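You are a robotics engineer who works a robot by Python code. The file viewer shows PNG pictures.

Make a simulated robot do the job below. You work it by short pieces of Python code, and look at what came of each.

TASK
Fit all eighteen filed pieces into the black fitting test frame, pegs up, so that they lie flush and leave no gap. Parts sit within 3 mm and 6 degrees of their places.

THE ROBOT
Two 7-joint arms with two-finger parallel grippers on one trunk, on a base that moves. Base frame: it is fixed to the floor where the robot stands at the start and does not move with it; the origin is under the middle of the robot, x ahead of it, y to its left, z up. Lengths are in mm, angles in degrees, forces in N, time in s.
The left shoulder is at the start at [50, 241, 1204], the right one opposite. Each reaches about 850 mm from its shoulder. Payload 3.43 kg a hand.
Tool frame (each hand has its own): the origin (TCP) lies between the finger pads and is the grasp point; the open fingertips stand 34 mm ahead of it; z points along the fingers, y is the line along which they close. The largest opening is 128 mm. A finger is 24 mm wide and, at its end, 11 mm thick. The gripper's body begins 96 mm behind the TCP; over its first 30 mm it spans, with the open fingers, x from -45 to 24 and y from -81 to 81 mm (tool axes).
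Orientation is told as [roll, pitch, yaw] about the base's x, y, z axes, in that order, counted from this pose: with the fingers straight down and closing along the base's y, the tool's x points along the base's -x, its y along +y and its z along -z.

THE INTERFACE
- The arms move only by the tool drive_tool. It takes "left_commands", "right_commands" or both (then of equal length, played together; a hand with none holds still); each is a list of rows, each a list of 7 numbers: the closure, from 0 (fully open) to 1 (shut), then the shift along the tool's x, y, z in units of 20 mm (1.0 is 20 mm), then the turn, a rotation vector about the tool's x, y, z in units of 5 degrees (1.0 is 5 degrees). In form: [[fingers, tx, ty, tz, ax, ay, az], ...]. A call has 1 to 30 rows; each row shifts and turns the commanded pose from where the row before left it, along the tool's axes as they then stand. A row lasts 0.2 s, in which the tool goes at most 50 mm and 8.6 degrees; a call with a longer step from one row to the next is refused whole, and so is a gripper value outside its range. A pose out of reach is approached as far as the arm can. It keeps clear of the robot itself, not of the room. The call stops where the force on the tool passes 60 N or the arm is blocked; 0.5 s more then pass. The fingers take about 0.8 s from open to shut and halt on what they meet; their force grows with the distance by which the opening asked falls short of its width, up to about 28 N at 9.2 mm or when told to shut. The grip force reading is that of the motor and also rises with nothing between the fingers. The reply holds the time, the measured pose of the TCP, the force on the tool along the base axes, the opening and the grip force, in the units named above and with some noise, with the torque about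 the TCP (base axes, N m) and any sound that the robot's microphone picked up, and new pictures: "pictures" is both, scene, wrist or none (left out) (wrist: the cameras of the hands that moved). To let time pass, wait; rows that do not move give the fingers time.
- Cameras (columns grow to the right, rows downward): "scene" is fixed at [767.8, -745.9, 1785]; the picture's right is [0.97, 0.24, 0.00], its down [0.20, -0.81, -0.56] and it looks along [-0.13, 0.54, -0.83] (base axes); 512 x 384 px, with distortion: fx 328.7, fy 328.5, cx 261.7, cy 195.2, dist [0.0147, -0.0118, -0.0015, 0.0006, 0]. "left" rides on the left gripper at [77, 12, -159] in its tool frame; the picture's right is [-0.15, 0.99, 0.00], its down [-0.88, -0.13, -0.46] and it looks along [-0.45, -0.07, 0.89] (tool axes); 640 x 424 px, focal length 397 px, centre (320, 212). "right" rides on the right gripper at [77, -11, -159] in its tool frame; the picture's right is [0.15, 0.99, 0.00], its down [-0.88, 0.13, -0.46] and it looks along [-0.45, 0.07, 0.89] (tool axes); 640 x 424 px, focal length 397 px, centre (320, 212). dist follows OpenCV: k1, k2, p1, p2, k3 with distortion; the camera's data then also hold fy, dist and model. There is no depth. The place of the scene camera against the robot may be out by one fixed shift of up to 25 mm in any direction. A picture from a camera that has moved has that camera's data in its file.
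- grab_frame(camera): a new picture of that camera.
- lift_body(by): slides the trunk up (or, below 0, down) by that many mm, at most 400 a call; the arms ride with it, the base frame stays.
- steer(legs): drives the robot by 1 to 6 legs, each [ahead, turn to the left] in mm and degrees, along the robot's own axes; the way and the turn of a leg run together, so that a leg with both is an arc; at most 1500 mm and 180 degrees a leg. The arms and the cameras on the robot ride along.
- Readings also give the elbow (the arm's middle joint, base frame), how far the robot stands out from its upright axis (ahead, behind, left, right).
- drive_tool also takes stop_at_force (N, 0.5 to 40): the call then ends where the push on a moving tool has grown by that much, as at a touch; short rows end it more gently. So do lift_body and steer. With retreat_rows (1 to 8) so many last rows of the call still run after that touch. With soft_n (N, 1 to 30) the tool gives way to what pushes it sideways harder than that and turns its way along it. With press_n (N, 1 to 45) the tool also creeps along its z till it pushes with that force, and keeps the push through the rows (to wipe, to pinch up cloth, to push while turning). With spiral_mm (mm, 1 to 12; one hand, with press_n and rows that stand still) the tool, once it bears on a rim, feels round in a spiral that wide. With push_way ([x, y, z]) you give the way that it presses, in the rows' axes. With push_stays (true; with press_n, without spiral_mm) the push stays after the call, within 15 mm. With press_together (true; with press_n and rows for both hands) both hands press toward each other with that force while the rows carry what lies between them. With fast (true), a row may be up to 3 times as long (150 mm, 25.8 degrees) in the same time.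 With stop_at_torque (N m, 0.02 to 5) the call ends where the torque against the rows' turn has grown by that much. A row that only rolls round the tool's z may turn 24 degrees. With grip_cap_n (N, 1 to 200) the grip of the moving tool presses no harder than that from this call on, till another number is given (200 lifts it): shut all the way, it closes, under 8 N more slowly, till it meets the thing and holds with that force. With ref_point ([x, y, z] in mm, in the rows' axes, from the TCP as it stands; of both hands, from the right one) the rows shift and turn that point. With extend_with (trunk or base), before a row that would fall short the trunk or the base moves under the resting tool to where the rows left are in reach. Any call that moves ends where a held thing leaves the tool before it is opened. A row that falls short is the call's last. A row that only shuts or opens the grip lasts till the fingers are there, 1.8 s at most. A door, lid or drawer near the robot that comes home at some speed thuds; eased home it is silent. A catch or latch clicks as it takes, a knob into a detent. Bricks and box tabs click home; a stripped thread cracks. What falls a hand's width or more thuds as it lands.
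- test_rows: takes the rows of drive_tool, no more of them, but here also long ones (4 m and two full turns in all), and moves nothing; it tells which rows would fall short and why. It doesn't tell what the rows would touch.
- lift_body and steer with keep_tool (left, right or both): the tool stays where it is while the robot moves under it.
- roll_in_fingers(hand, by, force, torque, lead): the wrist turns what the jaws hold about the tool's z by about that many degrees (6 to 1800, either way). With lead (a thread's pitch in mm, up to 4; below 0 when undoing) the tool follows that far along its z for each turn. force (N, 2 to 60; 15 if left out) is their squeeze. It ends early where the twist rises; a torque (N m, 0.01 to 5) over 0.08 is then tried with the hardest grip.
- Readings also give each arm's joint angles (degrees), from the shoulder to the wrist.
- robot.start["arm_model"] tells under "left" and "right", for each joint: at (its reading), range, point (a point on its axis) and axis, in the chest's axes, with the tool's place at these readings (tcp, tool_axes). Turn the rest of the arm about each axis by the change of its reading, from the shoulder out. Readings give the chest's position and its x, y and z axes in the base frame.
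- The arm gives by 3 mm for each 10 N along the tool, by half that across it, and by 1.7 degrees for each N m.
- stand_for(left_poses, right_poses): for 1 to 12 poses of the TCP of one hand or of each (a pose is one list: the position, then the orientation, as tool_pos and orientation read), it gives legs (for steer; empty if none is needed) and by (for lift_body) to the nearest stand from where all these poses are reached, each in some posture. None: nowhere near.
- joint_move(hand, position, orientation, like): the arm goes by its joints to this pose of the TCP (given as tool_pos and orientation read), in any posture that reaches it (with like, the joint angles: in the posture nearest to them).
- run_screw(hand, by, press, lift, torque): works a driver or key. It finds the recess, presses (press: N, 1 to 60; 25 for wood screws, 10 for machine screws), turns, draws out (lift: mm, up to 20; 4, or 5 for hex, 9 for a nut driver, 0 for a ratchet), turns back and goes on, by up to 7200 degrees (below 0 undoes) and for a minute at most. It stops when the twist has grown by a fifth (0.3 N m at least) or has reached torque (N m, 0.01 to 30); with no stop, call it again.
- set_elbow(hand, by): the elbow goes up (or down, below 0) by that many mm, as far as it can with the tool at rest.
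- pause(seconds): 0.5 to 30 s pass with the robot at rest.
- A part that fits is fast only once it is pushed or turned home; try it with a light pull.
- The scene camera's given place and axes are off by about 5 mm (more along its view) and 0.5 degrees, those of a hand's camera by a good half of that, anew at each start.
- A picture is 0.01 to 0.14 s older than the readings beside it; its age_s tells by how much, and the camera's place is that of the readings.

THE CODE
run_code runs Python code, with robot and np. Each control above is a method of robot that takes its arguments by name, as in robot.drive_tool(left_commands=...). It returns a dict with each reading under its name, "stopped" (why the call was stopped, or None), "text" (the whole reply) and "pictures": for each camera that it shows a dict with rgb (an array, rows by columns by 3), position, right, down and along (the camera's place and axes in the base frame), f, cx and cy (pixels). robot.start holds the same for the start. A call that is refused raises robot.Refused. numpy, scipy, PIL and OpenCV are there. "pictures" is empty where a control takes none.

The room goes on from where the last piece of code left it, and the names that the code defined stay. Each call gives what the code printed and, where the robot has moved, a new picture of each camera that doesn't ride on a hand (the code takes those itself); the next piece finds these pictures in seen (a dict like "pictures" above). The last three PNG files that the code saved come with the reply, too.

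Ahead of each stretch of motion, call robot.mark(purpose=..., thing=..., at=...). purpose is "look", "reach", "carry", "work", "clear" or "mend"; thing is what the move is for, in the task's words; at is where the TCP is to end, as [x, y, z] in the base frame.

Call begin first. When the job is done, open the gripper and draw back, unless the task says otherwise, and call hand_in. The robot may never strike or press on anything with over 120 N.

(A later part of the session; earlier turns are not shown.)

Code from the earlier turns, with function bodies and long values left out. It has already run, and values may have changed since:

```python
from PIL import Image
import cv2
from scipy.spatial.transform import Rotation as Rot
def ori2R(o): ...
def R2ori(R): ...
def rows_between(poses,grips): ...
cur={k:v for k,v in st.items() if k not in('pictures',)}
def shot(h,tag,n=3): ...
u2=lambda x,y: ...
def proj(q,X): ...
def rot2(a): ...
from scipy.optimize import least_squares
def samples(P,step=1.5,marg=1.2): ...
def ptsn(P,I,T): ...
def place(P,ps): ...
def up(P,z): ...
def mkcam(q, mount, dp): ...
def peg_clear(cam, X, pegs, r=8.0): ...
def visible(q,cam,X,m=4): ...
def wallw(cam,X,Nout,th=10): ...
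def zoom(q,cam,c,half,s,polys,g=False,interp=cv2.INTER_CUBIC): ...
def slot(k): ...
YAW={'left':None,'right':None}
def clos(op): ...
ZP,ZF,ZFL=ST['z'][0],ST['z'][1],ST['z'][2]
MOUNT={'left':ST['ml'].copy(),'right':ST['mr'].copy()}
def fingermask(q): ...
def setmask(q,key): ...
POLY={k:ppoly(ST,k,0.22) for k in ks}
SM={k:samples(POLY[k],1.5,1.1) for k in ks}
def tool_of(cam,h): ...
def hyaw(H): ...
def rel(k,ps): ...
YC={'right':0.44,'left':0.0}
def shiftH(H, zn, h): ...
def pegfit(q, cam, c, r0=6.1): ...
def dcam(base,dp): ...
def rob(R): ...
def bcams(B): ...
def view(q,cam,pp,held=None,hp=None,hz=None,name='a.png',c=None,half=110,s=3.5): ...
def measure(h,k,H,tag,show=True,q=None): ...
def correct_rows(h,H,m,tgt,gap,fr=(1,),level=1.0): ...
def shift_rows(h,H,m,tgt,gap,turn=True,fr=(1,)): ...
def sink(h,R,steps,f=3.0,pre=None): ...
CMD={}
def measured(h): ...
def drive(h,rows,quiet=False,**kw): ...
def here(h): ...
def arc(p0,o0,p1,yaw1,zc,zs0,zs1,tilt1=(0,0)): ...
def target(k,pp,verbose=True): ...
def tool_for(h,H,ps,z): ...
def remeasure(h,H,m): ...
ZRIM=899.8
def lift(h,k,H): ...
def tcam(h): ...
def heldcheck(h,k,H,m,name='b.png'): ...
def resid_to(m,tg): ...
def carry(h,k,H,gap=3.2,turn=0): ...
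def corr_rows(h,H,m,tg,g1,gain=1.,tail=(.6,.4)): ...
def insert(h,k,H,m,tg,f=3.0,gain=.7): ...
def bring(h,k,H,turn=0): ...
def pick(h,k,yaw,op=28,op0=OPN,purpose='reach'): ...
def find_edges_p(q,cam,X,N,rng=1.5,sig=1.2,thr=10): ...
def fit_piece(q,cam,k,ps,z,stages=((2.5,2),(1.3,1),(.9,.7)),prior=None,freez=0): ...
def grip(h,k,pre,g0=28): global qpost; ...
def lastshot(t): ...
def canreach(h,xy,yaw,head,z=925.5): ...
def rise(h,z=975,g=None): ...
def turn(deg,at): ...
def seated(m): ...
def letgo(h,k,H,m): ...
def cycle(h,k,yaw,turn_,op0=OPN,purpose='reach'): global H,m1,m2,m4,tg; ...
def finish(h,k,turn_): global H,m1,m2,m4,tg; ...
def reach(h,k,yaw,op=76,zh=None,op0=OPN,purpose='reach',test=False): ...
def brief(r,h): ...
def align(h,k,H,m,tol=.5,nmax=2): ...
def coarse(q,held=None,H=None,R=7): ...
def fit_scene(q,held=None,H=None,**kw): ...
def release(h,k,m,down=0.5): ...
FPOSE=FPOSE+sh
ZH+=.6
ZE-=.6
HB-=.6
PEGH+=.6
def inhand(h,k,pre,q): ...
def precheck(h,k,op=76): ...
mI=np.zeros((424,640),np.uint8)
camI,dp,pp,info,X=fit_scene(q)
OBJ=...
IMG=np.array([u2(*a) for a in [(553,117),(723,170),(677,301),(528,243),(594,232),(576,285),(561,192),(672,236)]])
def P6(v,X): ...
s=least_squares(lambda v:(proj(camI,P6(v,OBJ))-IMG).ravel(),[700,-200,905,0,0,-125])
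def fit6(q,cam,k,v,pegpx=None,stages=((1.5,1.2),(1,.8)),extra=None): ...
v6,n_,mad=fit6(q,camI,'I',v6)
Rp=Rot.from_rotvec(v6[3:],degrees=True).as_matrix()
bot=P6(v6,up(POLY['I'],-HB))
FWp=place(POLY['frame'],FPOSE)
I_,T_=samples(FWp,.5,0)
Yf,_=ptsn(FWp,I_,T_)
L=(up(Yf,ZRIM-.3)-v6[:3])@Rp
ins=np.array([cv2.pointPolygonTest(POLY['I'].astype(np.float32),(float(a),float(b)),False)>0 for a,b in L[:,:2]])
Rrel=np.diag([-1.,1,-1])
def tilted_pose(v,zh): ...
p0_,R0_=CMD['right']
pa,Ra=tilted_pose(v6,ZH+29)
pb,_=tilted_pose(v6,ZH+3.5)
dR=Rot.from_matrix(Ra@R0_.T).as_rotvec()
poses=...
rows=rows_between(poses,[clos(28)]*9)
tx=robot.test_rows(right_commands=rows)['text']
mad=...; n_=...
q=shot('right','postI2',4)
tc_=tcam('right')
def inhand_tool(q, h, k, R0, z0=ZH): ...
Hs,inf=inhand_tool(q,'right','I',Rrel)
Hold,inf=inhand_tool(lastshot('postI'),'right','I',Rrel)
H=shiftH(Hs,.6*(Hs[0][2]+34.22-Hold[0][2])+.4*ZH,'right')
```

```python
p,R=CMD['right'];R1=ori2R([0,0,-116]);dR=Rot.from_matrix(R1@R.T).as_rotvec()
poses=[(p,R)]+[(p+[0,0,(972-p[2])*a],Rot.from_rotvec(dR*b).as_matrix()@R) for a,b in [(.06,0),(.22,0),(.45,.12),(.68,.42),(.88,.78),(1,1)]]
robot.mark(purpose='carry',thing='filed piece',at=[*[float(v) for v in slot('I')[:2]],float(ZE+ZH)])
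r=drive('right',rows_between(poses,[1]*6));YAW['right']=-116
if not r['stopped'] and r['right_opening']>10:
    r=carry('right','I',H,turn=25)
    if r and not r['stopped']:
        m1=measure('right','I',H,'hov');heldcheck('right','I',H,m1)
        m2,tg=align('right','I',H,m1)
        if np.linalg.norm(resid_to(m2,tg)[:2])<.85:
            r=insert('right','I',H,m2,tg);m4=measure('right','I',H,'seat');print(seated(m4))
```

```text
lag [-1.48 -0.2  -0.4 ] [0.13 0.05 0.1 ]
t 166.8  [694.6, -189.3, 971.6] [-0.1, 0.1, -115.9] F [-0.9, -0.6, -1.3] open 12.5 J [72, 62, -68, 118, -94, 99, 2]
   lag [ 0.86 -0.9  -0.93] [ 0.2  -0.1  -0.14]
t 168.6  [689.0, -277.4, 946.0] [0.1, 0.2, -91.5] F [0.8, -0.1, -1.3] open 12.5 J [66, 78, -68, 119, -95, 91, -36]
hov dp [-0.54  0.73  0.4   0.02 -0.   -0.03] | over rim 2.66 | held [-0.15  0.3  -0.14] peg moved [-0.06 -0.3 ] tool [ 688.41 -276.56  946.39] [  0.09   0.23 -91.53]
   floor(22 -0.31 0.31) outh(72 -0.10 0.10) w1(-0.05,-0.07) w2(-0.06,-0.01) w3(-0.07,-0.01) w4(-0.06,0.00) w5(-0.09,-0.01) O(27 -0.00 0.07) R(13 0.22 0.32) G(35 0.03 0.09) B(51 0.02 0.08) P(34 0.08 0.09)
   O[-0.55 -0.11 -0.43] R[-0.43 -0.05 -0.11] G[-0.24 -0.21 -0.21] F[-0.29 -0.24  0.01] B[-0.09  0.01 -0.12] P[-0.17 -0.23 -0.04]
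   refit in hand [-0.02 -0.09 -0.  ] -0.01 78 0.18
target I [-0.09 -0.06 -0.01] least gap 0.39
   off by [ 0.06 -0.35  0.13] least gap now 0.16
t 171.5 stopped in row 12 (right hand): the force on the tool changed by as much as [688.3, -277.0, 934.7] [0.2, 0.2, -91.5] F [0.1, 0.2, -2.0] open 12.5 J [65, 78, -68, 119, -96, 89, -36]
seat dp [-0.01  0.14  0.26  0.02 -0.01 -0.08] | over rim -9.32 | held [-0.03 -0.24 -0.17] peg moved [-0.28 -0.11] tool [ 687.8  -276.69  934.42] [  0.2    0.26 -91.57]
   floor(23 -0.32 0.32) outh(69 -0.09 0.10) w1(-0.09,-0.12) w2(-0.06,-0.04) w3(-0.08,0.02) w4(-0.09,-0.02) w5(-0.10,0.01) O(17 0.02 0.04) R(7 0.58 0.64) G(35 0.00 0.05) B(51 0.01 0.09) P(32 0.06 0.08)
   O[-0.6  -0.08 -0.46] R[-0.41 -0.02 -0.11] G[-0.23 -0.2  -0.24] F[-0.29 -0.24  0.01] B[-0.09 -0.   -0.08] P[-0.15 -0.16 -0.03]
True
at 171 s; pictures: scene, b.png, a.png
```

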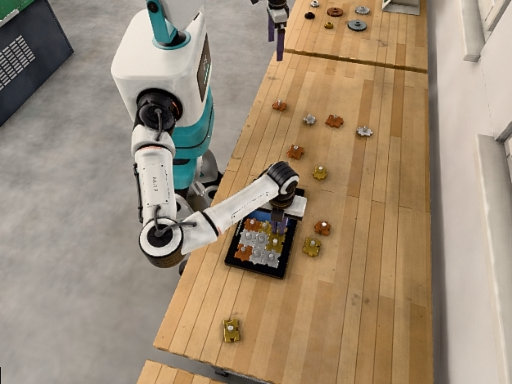

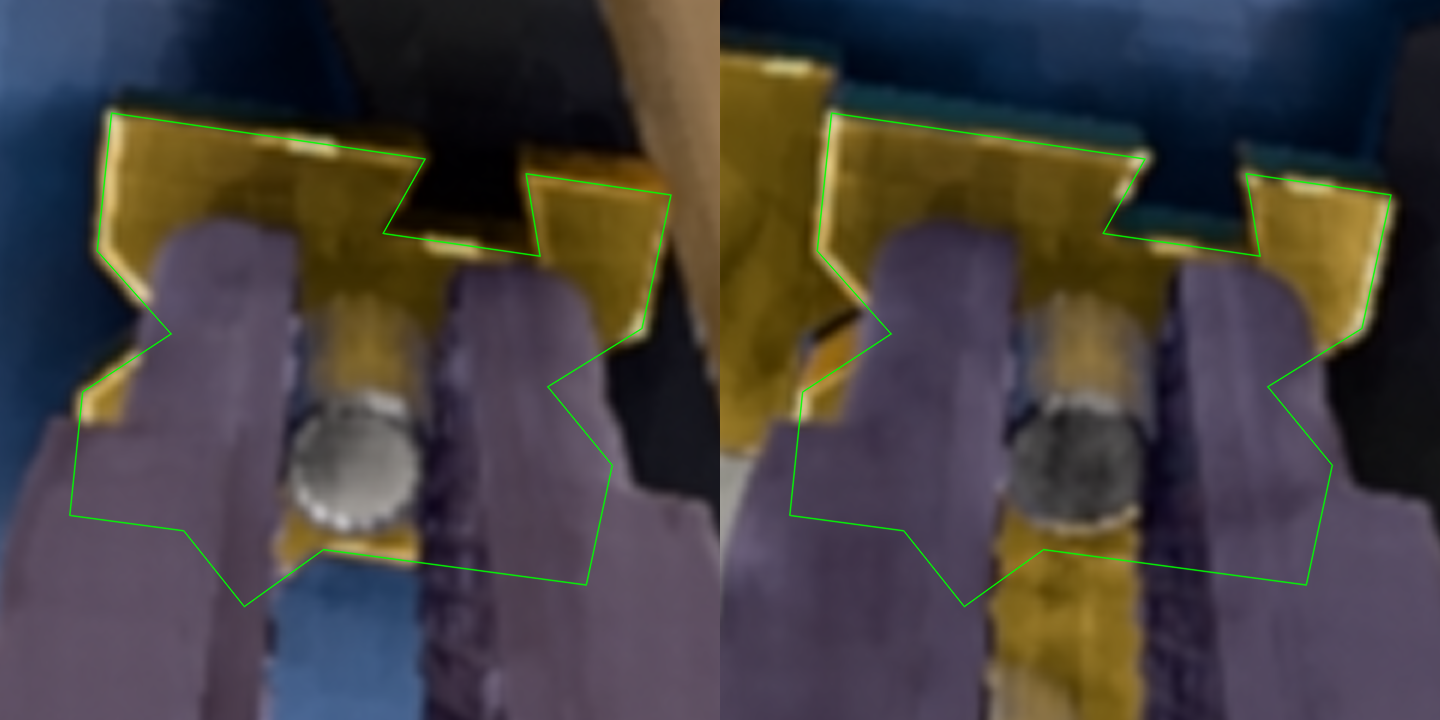

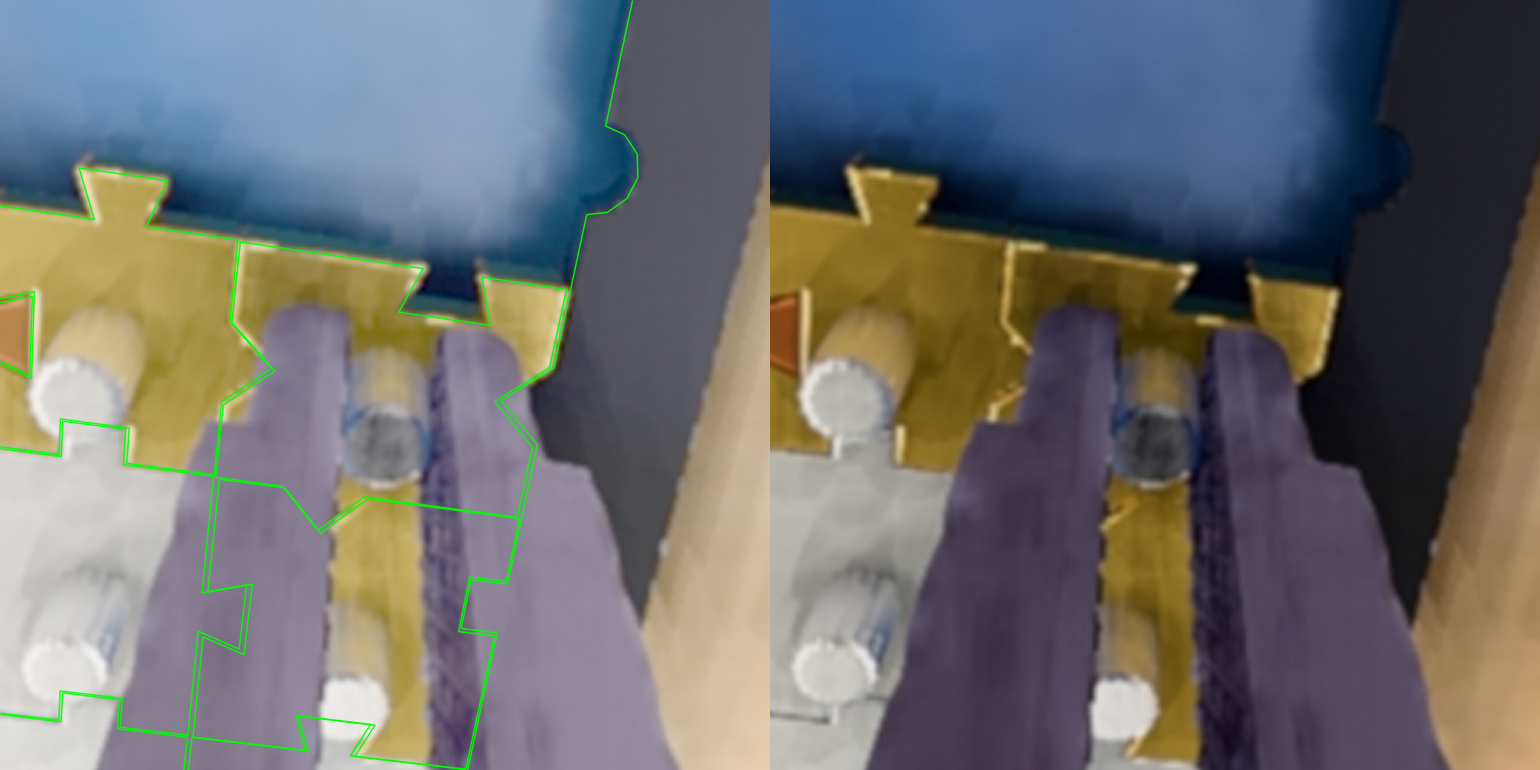

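```python
letgo('right','I',H,m4)
ok=cycle('right','H',-96,5)
```

```text
t 172.4  [688.4, -277.0, 934.4] [0.2, 0.2, -91.5] F [0.1, 0.4, 0.6] open 22.1 J [65, 78, -68, 119, -96, 89, -36]
released I [-0.03 -0.24 -0.17] -> [-0.1  -0.22 -0.2 ] dp [0.01 0.32 0.25]
    O[-0.61 -0.1  -0.45] K[-0.4  -0.42 -0.33] R[-0.41 -0.02 -0.11] G[-0.29 -0.22 -0.21] F[-0.29 -0.24  0.01] N[ 0.08  0.22 -0.04] B[-0.09 -0.03 -0.04] P[-0.28 -0.19  0.06] I[-0.1  -0.22 -0.2 ]
   lag [-0.21 -0.29  0.14] [-0.1   0.01  0.3 ]
t 176.1  [676.5, 58.0, 929.1] [0.0, -0.1, -95.7] F [0.3, -0.5, -0.3] open 28.3 J [79, 18, -83, 97, -100, 95, 5]
pre [678.31  57.15 -96.37] vs survey [ 1.6  -1.14 -0.05] 85 mad 0.18 in hand [-0.32  2.13 37.61] -179.30 [  0.07  -0.12 -95.67]
   lag [ 0.23 -0.72 -1.18] [-0.25 -0.11 -0.16]
t 177.6  [679.3, 56.9, 924.4] [0.1, -0.2, -96.1] F [-0.2, 0.2, -0.2] open 12.3 J [78, 18, -83, 96, -101, 94, 5]
post turned -0.07 95 mad 0.18 heights [33.3  32.32 34.2 ] in hand [ 0.58 -0.36 33.29] -179.74 tilt [ 0.13 -0.16]
   lag [-1.42  0.32 -0.  ] [-0.09  0.   -0.13]
t 179.3  [677.7, 57.8, 972.0] [0.0, -0.1, -96.1] F [-0.1, 0.1, -2.4] open 12.3 J [83, 18, -80, 97, -96, 98, 6]
   lag [ 0.6   0.27 -0.99] [0.   0.1  0.18]
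t 182.4  [608.1, -229.0, 944.7] [-0.1, 0.0, -90.9] F [-0.4, 0.3, -2.4] open 12.3 J [72, 79, -76, 137, -95, 90, -19]
hov dp [-0.69  0.31  0.43 -0.02 -0.05 -0.05] | over rim 2.10 | held [-0.73 -0.31  0.11] peg moved [-0.22 -0.37] tool [ 607.12 -228.68  944.59] [ -0.01   0.01 -90.96]
   floor(62 0.06 0.11) occl(4 0.52 0.52) outh(92 -0.12 0.13) w1(-0.07,-0.05) w2(-0.07,-0.01) N(27 -0.04 0.10) P(16 -0.05 0.14) I(69 -0.04 0.14)
   N[ 0.11  0.26 -0.03] P[-0.25 -0.19  0.03] I[ 0.05 -0.18 -0.3 ]
   refit in hand [-0.24 -0.06 -0.  ] -0.18 95 0.20
target H [-0.14  0.09 -0.01] least gap 0.41
   off by [ 0.59  0.4  -0.12] least gap now -0.21
t 183.1  [608.0, -229.1, 944.8] [-0.1, 0.0, -90.9] F [0.2, 0.0, -1.9] open 12.3 J [72, 79, -76, 137, -95, 90, -19]
cor dp [-0.45 -0.09  0.1  -0.01 -0.03 -0.09] | over rim 1.85 | held [-0.3  -0.27  0.06] peg moved [-0.24 -0.44] tool [ 607.17 -229.11  944.34] [ -0.04   0.02 -91.01]
   floor(62 0.04 0.08) occl(4 0.41 0.48) outh(92 -0.09 0.11) w1(-0.08,-0.05) w2(-0.09,-0.01) N(27 -0.02 0.09) P(16 -0.03 0.16) I(70 -0.02 0.14)
   N[ 0.08  0.22 -0.02] P[-0.23 -0.17  0.  ] I[ 0.   -0.2  -0.22]
   off by [ 0.16  0.36 -0.07] least gap now 0.12
t 184.8 stopped in row 6 (right hand): the force on the tool changed by as much as  [608.8, -229.3, 941.7] [-0.1, 0.0, -90.9] F [-1.5, -0.5, -2.4] open 12.3 J [72, 79, -77, 137, -96, 89, -20]
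seat dp [-1.15  0.07 -0.17 -0.01 -0.02 -0.04] | over rim -0.39 | held [0.3  0.16 0.08] peg moved [-0.21 -0.41] tool [ 607.59 -229.73  942.1 ] [ -0.04   0.02 -90.98]
   floor(62 0.07 0.11) occl(4 0.50 0.50) outh(92 -0.08 0.10) w1(-0.07,-0.03) w2(-0.09,-0.02) N(26 0.02 0.09) P(16 -0.12 0.16) I(70 0.01 0.13)
   N[0.06 0.22 0.01] P[-0.17 -0.18  0.01] I[-0.01 -0.17 -0.23]
NOT SEATED
at 185 s; pictures: scene, c.png, b.png, a.png
```

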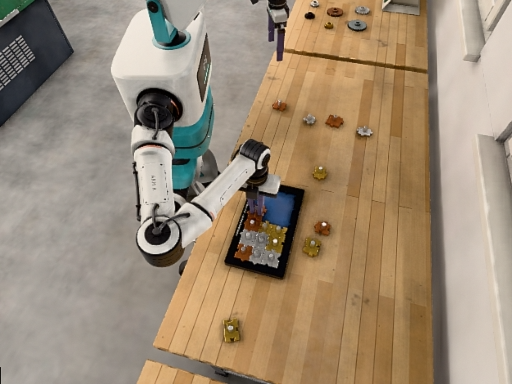

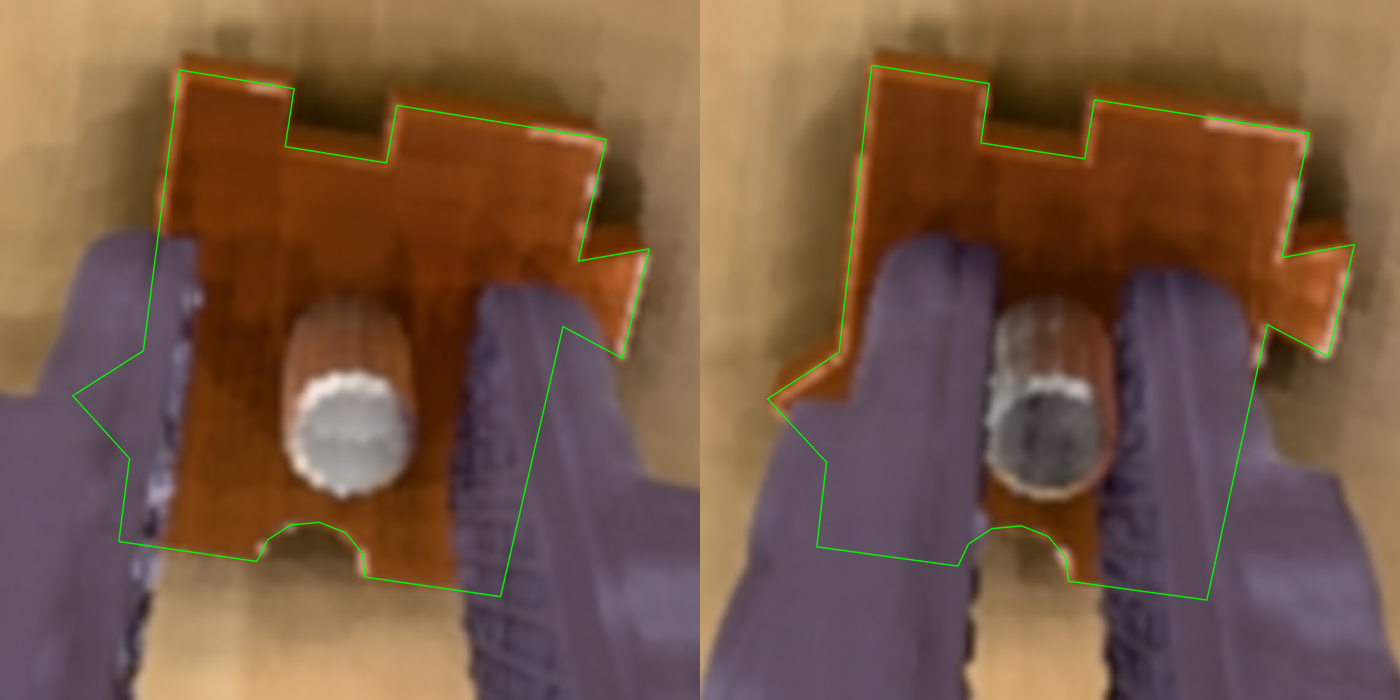

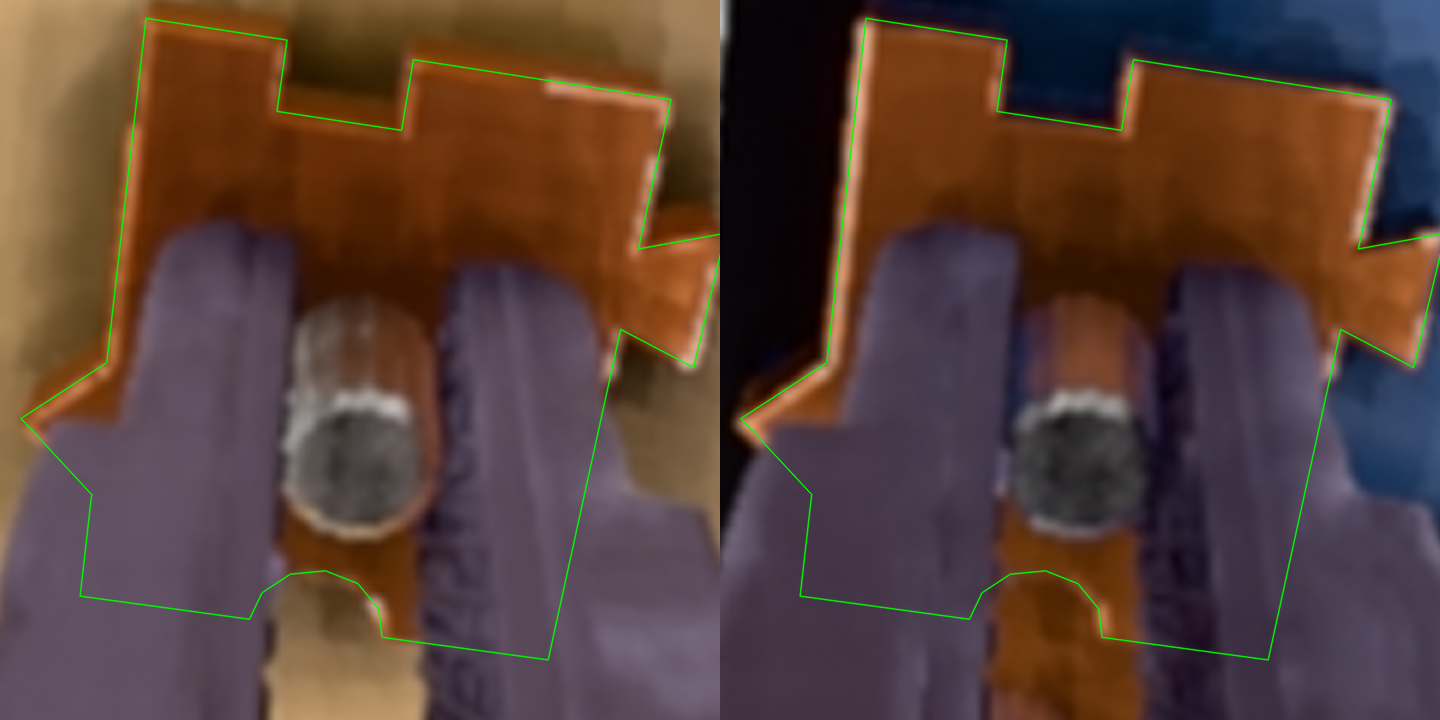

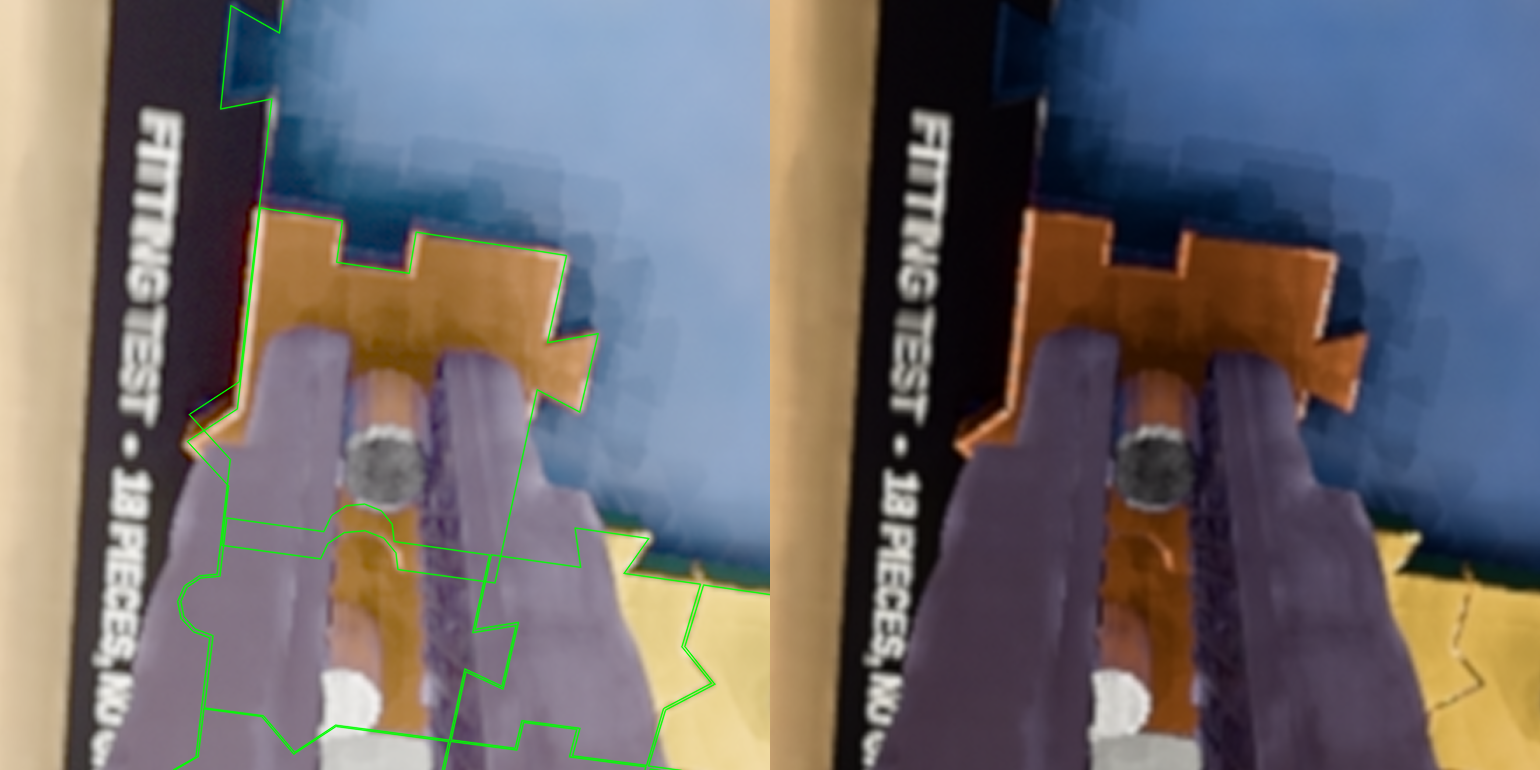

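```python
m5=measure('right','H',H,'rim')
tg,gf=target('H',m5['pp']);print(resid_to(m5,tg),gf(m5['p0']),cur['right_wrist_force'])
```

```text
rim dp [-1.16  0.07 -0.18 -0.01 -0.02 -0.04] | over rim -0.39 | held [0.31 0.16 0.08] peg moved [-0.24 -0.42] tool [ 607.58 -229.73  942.1 ] [ -0.04   0.02 -90.98]
   floor(62 0.07 0.10) occl(4 0.50 0.50) outh(92 -0.08 0.10) w1(-0.07,-0.03) w2(-0.10,-0.03) N(26 0.04 0.08) P(15 -0.11 0.16) I(70 0.00 0.12)
   N[0.05 0.22 0.02] P[-0.18 -0.18  0.01] I[-0.   -0.18 -0.23]
target H [-0.14  0.09 -0.01] least gap 0.41
[-0.44 -0.07 -0.09] 0.05420373655425581 [-1.5, -0.5, -2.4]
at 185 s; pictures: a.png
```

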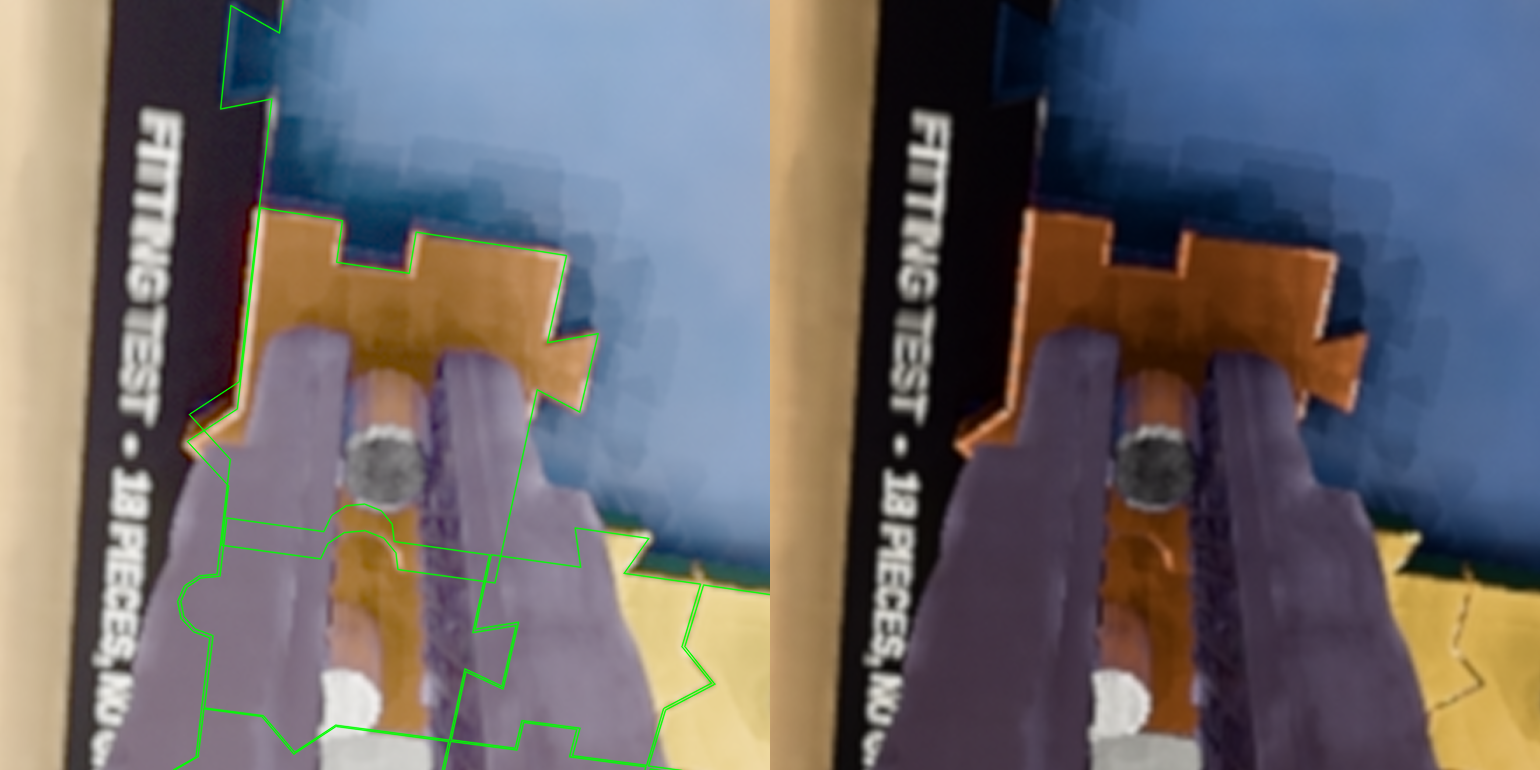

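```python
h='right';k='H'
tgb=tg.copy();tgb[:2]+=rot2(FPOSE[2])@[-.3,0]
robot.mark(purpose='mend',thing='filed piece',at=[float(tg[0]),float(tg[1]),float(ZE+ZH)])
rows,_=shift_rows(h,H,m5,tgb,0.6,turn=False)
print(np.round(rows,3))
drive(h,rows)
m2=measure(h,k,H,'cor');print(resid_to(m2,tgb),cur['right_wrist_force'])
```

```text
[[ 1.    0.04 -0.   -0.05  0.    0.    0.  ]]
   lag [-0.38 -0.91  0.41] [0.   0.04 0.18]
t 185.2  [608.4, -229.5, 943.1] [-0.1, 0.0, -90.9] F [0.0, -1.2, -1.8] open 12.3 J [72, 79, -76, 137, -96, 90, -19]
cor dp [-0.71 -0.06 -0.93  0.02  0.02 -0.02] | over rim -0.16 | held [-0.12  0.08  0.04] peg moved [-0.27 -0.39] tool [ 607.54 -229.3   942.33] [ -0.09   0.03 -91.03]
   floor(61 0.10 0.12) occl(4 0.61 0.61) outh(92 -0.06 0.08) w1(-0.09,-0.04) w2(-0.11,-0.02) N(27 -0.03 0.08) P(16 -0.01 0.15) I(69 -0.02 0.11)
   N[ 0.07  0.24 -0.05] P[-0.22 -0.19  0.03] I[-0.01 -0.15 -0.29]
[-0.31  0.01 -0.05] [0.0, -1.2, -1.8]
at 185 s; pictures: scene, a.png
```

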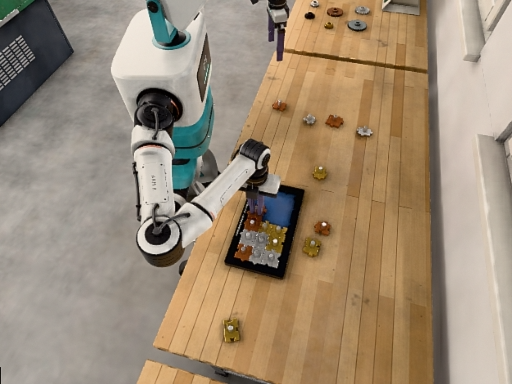

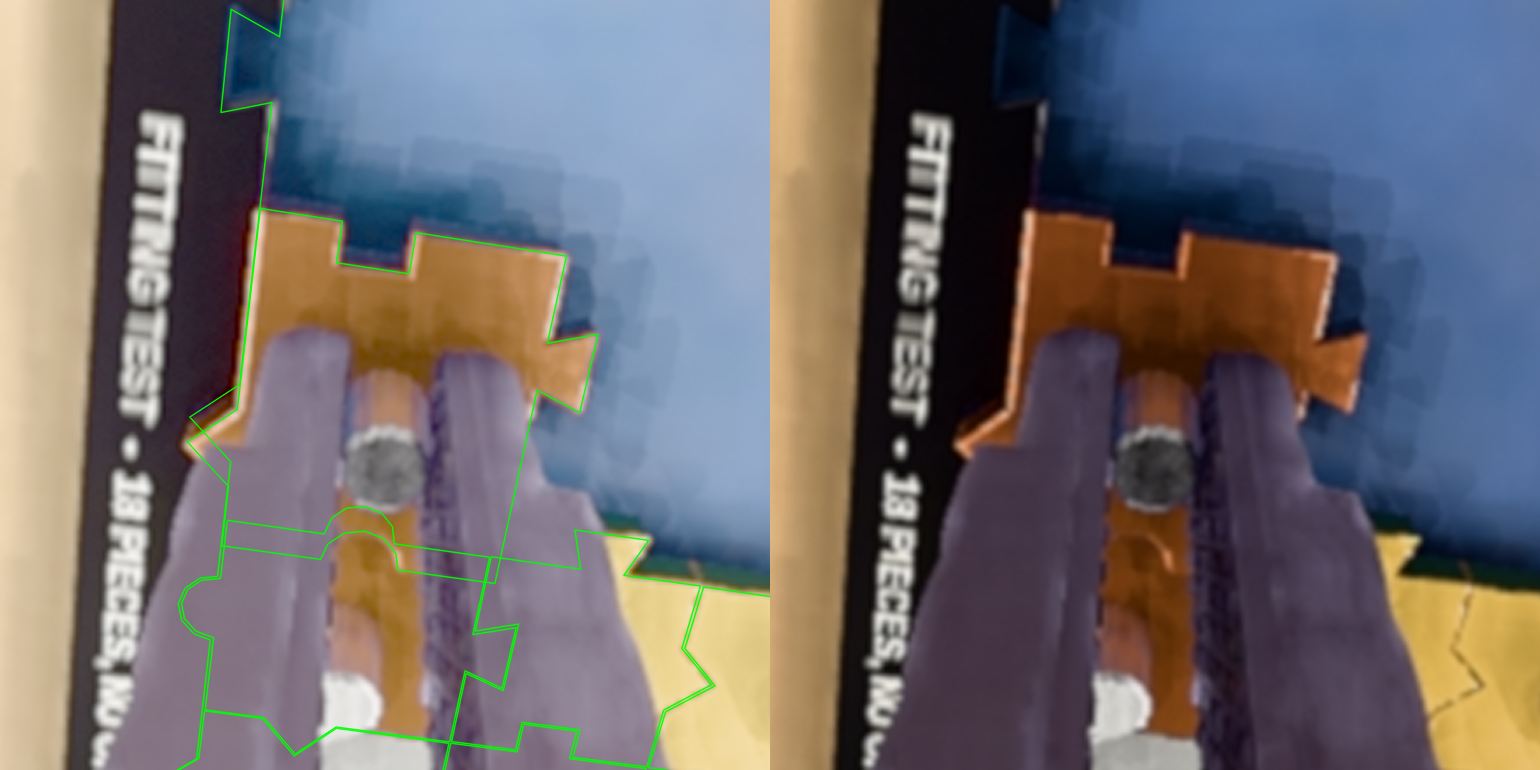

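```python
robot.mark(purpose='carry',thing='filed piece',at=[float(tg[0]),float(tg[1]),float(ZE+ZH)])
r=insert(h,k,H,m2,tgb,gain=.8);print(r['stopped']);m4=measure(h,k,H,'seat');print(seated(m4))
```

```text
t 188.1 stopped in row 12 (right hand): the force on the tool changed by as much as [608.5, -228.3, 933.5] [-0.1, 0.0, -90.9] F [-1.2, -0.1, -1.8] open 12.3 J [70, 79, -77, 137, -97, 88, -19]
stopped in row 12 (right hand): the force on the tool changed by as much as was asked; the commanded pose now lies on the row's line, as far along as the tool got
seat dp [ 0.28 -0.05 -0.17  0.   -0.04 -0.03] | over rim -9.73 | held [-0.72  0.89  0.08] peg moved [-0.08  0.  ] tool [ 608.32 -228.73  932.76] [ -0.     0.03 -90.99]
   floor(62 0.05 0.10) occl(4 0.53 0.53) outh(85 -0.11 0.12) w1(-0.06,-0.04) w2(-0.07,0.01) w3(-0.09,-0.02) N(16 0.01 0.04) P(15 -0.03 0.28) I(69 0.00 0.10)
   N[ 0.07  0.22 -0.04] P[-0.19 -0.11 -0.04] I[-0.01 -0.14 -0.23]
True
at 188 s; pictures: scene, a.png
```

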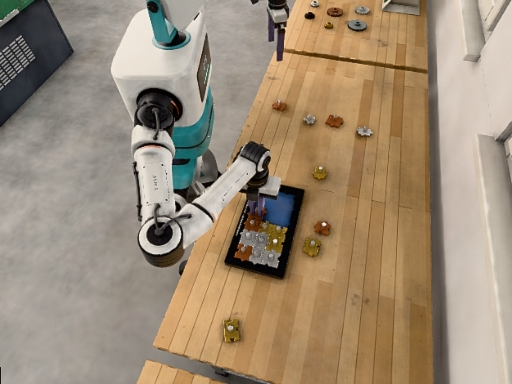

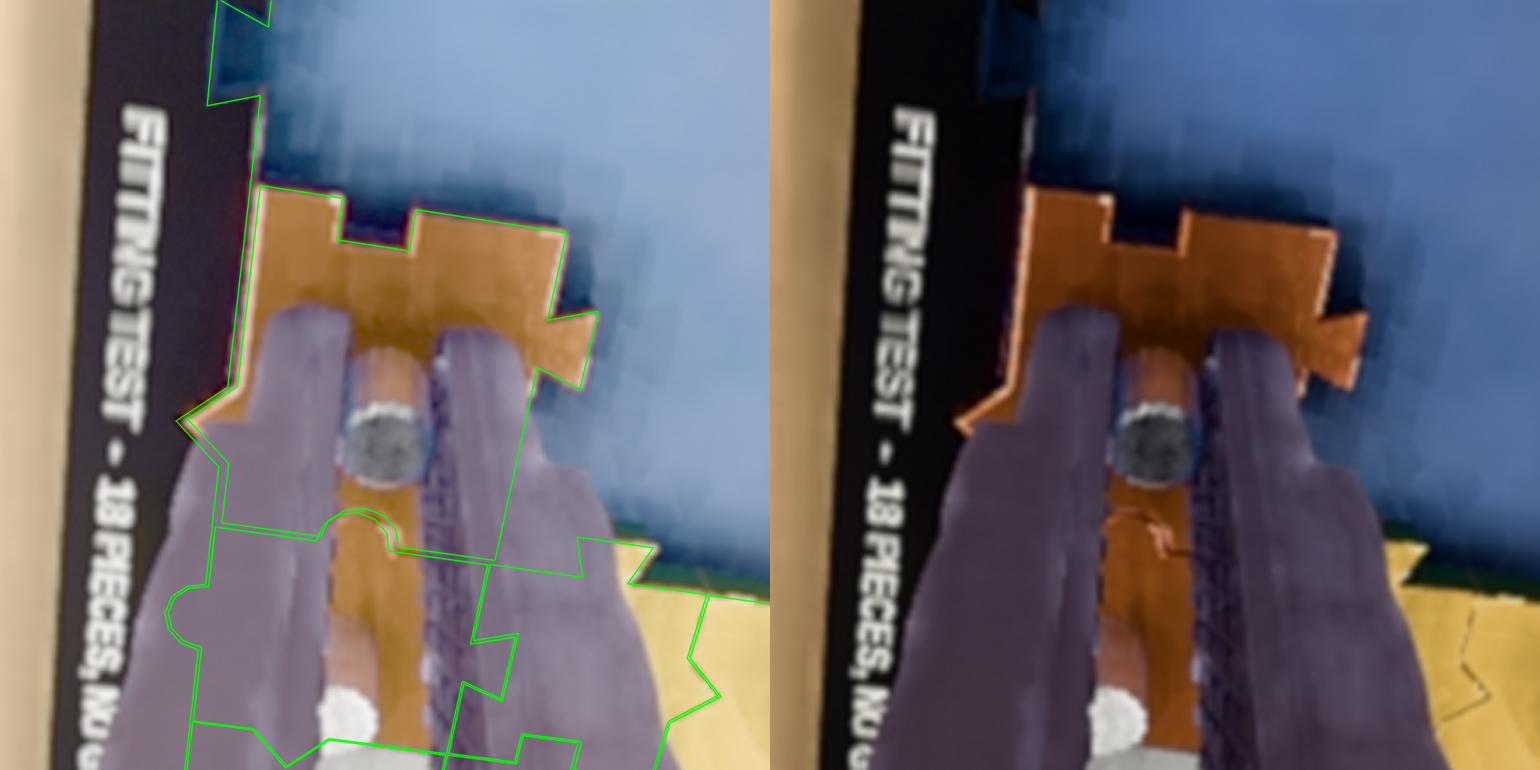

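```python
letgo('right','H',H,m4)
print(YAW, here('right'))
for k_,y_ in (('M',-96),('L',-186)):
    reach('right',k_,y_,op=28,zh=ZH+3.5,test=True)
```

```text
t 189.1  [605.8, -230.0, 933.8] [0.0, 0.1, -90.9] F [-0.6, -0.7, -0.3] open 22.4 J [70, 79, -77, 137, -97, 88, -20]
released H [-0.72  0.89  0.08] -> [0.05 0.5  0.11] dp [ 0.56  0.34 -0.29]
    O[-0.61 -0.1  -0.45] K[-0.4  -0.42 -0.33] R[-0.41 -0.02 -0.11] G[-0.29 -0.22 -0.21] F[-0.29 -0.24  0.01] N[ 0.08  0.22 -0.05] B[-0.09 -0.03 -0.04] P[-0.15 -0.11 -0.05] I[ 0.04 -0.17 -0.21] H[0.05 0.5  0.11]
{'left': 27, 'right': np.float64(-91.07990116134664)} (array([ 607.23, -229.2 ,  933.16]), array([ -0.06,   0.02, -91.01]))
15 every row is in reach
21 every row is in reach
at 189 s; pictures: scene, b.png
```

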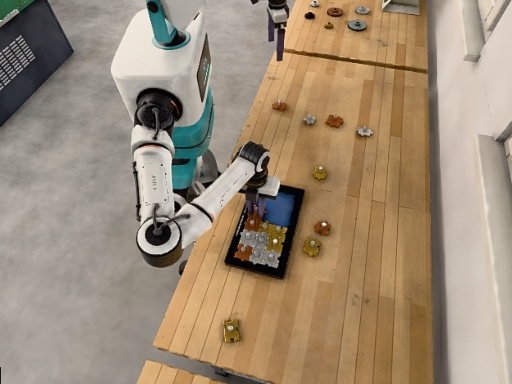

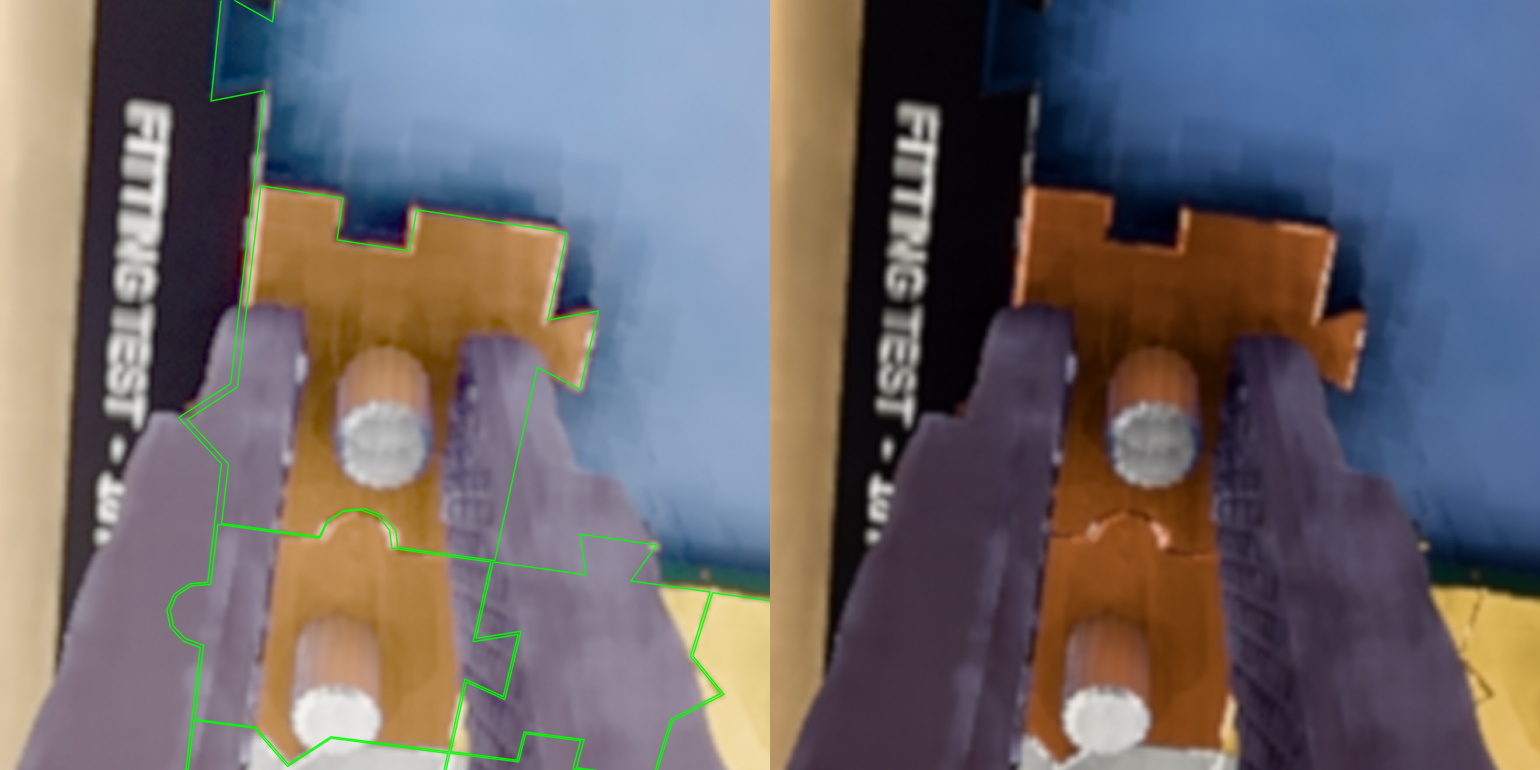

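```python
ok=cycle('right','M',-96,-85);print(ok)
```

```text
lag [ 0.46 -1.59 -2.06] [ 0.02  0.2  -0.5 ]
t 192.4  [795.2, -297.2, 926.9] [-0.2, 0.0, -96.5] F [-0.9, 1.0, 0.9] open 28.7 J [74, 65, -76, 92, -96, 90, -46]
pre [ 795.28 -296.03   -6.38] vs survey [ 0.54 -0.42 -0.14] 85 mad 0.13 in hand [ 1.09 -0.25 35.56] 89.93 [ -0.18   0.05 -96.46]
   lag [-0.05 -1.37 -0.58] [ 0.05  0.24 -0.4 ]
t 193.7  [794.9, -296.2, 926.6] [-0.2, 0.0, -96.5] F [-0.3, -0.2, -0.2] open 12.6 J [74, 65, -76, 92, -96, 90, -46]
post turned -0.11 77 mad 0.13 heights [35.41 33.93 34.2 ] in hand [-0.02 -0.38 34.33] 90.02 tilt [-0.18  0.02]
   lag [ 0.06 -0.8  -0.6 ] [ 0.05  0.29 -0.32]
t 195.6  [795.0, -295.9, 971.4] [-0.3, 0.0, -96.5] F [-0.1, -0.6, -1.2] open 12.6 J [79, 66, -74, 92, -94, 96, -46]
   lag [-2.06 -1.69  0.07] [-0.  -0.1  0.1]
t 199.1  [688.8, -150.9, 946.8] [0.0, 0.1, 178.8] F [-1.3, -0.2, -2.7] open 12.6 J [72, 56, -74, 118, -98, 96, 73]
hov dp [ 0.63  0.65 -0.49  0.06  0.    0.03] | over rim 2.50 | held [ 1.95 -1.48  0.11] peg moved [-0.27 -0.13] tool [ 689.34 -151.05  946.03] [ -0.03   0.15 178.8 ]
   floor(13 -0.14 0.19) occl(45 0.02 0.06) outh(36 0.03 0.04) N(26 -0.07 0.14) P(33 -0.37 0.37) I(64 -0.07 0.10) H(23 -0.47 0.62)
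   F[-0.37 -0.16  0.01] N[ 0.13  0.1  -0.03] P[ 0.13 -0.14  0.04] I[ 0.23 -0.28 -0.18] H[0.1  0.34 0.05]
   refit in hand [ 0.06 -0.06  0.  ] -0.11 77 0.13
target M [ 0.09 -0.09  0.01] least gap 0.49
   off by [-1.85  1.39 -0.1 ] least gap now 0.11
t 199.8  [690.4, -148.9, 946.1] [0.0, 0.1, 178.8] F [-0.7, -0.9, -1.2] open 12.6 J [72, 56, -74, 117, -98, 96, 73]
cor dp [ 0.48 -0.09 -0.55  0.04 -0.01  0.01] | over rim 1.54 | held [0.39 0.07 0.09] peg moved [-0.2  -0.14] tool [ 690.94 -149.51  945.06] [  0.02   0.12 178.78]
   floor(13 -0.08 0.13) occl(35 0.02 0.05) outh(35 0.04 0.06) N(25 -0.08 0.14) P(33 -0.39 0.39) I(66 -0.07 0.13) H(30 -0.00 0.15)
   F[-0.37 -0.17  0.01] N[ 0.14  0.1  -0.06] P[ 0.13 -0.12  0.02] I[ 0.22 -0.32 -0.25] H[0.09 0.44 0.11]
   off by [-0.3  -0.16 -0.08] least gap now 0.18
t 202.6 stopped in row 11 (right hand): the force on the tool changed by as much as [690.7, -148.9, 934.3] [0.0, 0.1, 178.8] F [0.4, 0.4, -1.6] open 12.6 J [71, 56, -74, 117, -100, 95, 73]
seat dp [-0.55  0.84 -0.21  0.01 -0.02 -0.01] | over rim -9.64 | held [-0.07 -0.41  0.07] peg moved [-0.22 -0.11] tool [ 690.46 -149.02  933.89] [  0.04   0.14 178.77]
   occl(35 0.04 0.04) outh(33 0.01 0.05) N(18 -0.09 0.09) P(33 -0.21 0.22) I(65 -0.07 0.11) H(23 0.06 0.12)
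   F[-0.37 -0.16  0.01] N[0.07 0.07 0.03] P[ 0.12 -0.08  0.  ] I[ 0.13 -0.39 -0.2 ] H[0.1  0.53 0.01]
SEATED
True
at 203 s; pictures: scene, c.png, b.png, a.png
```

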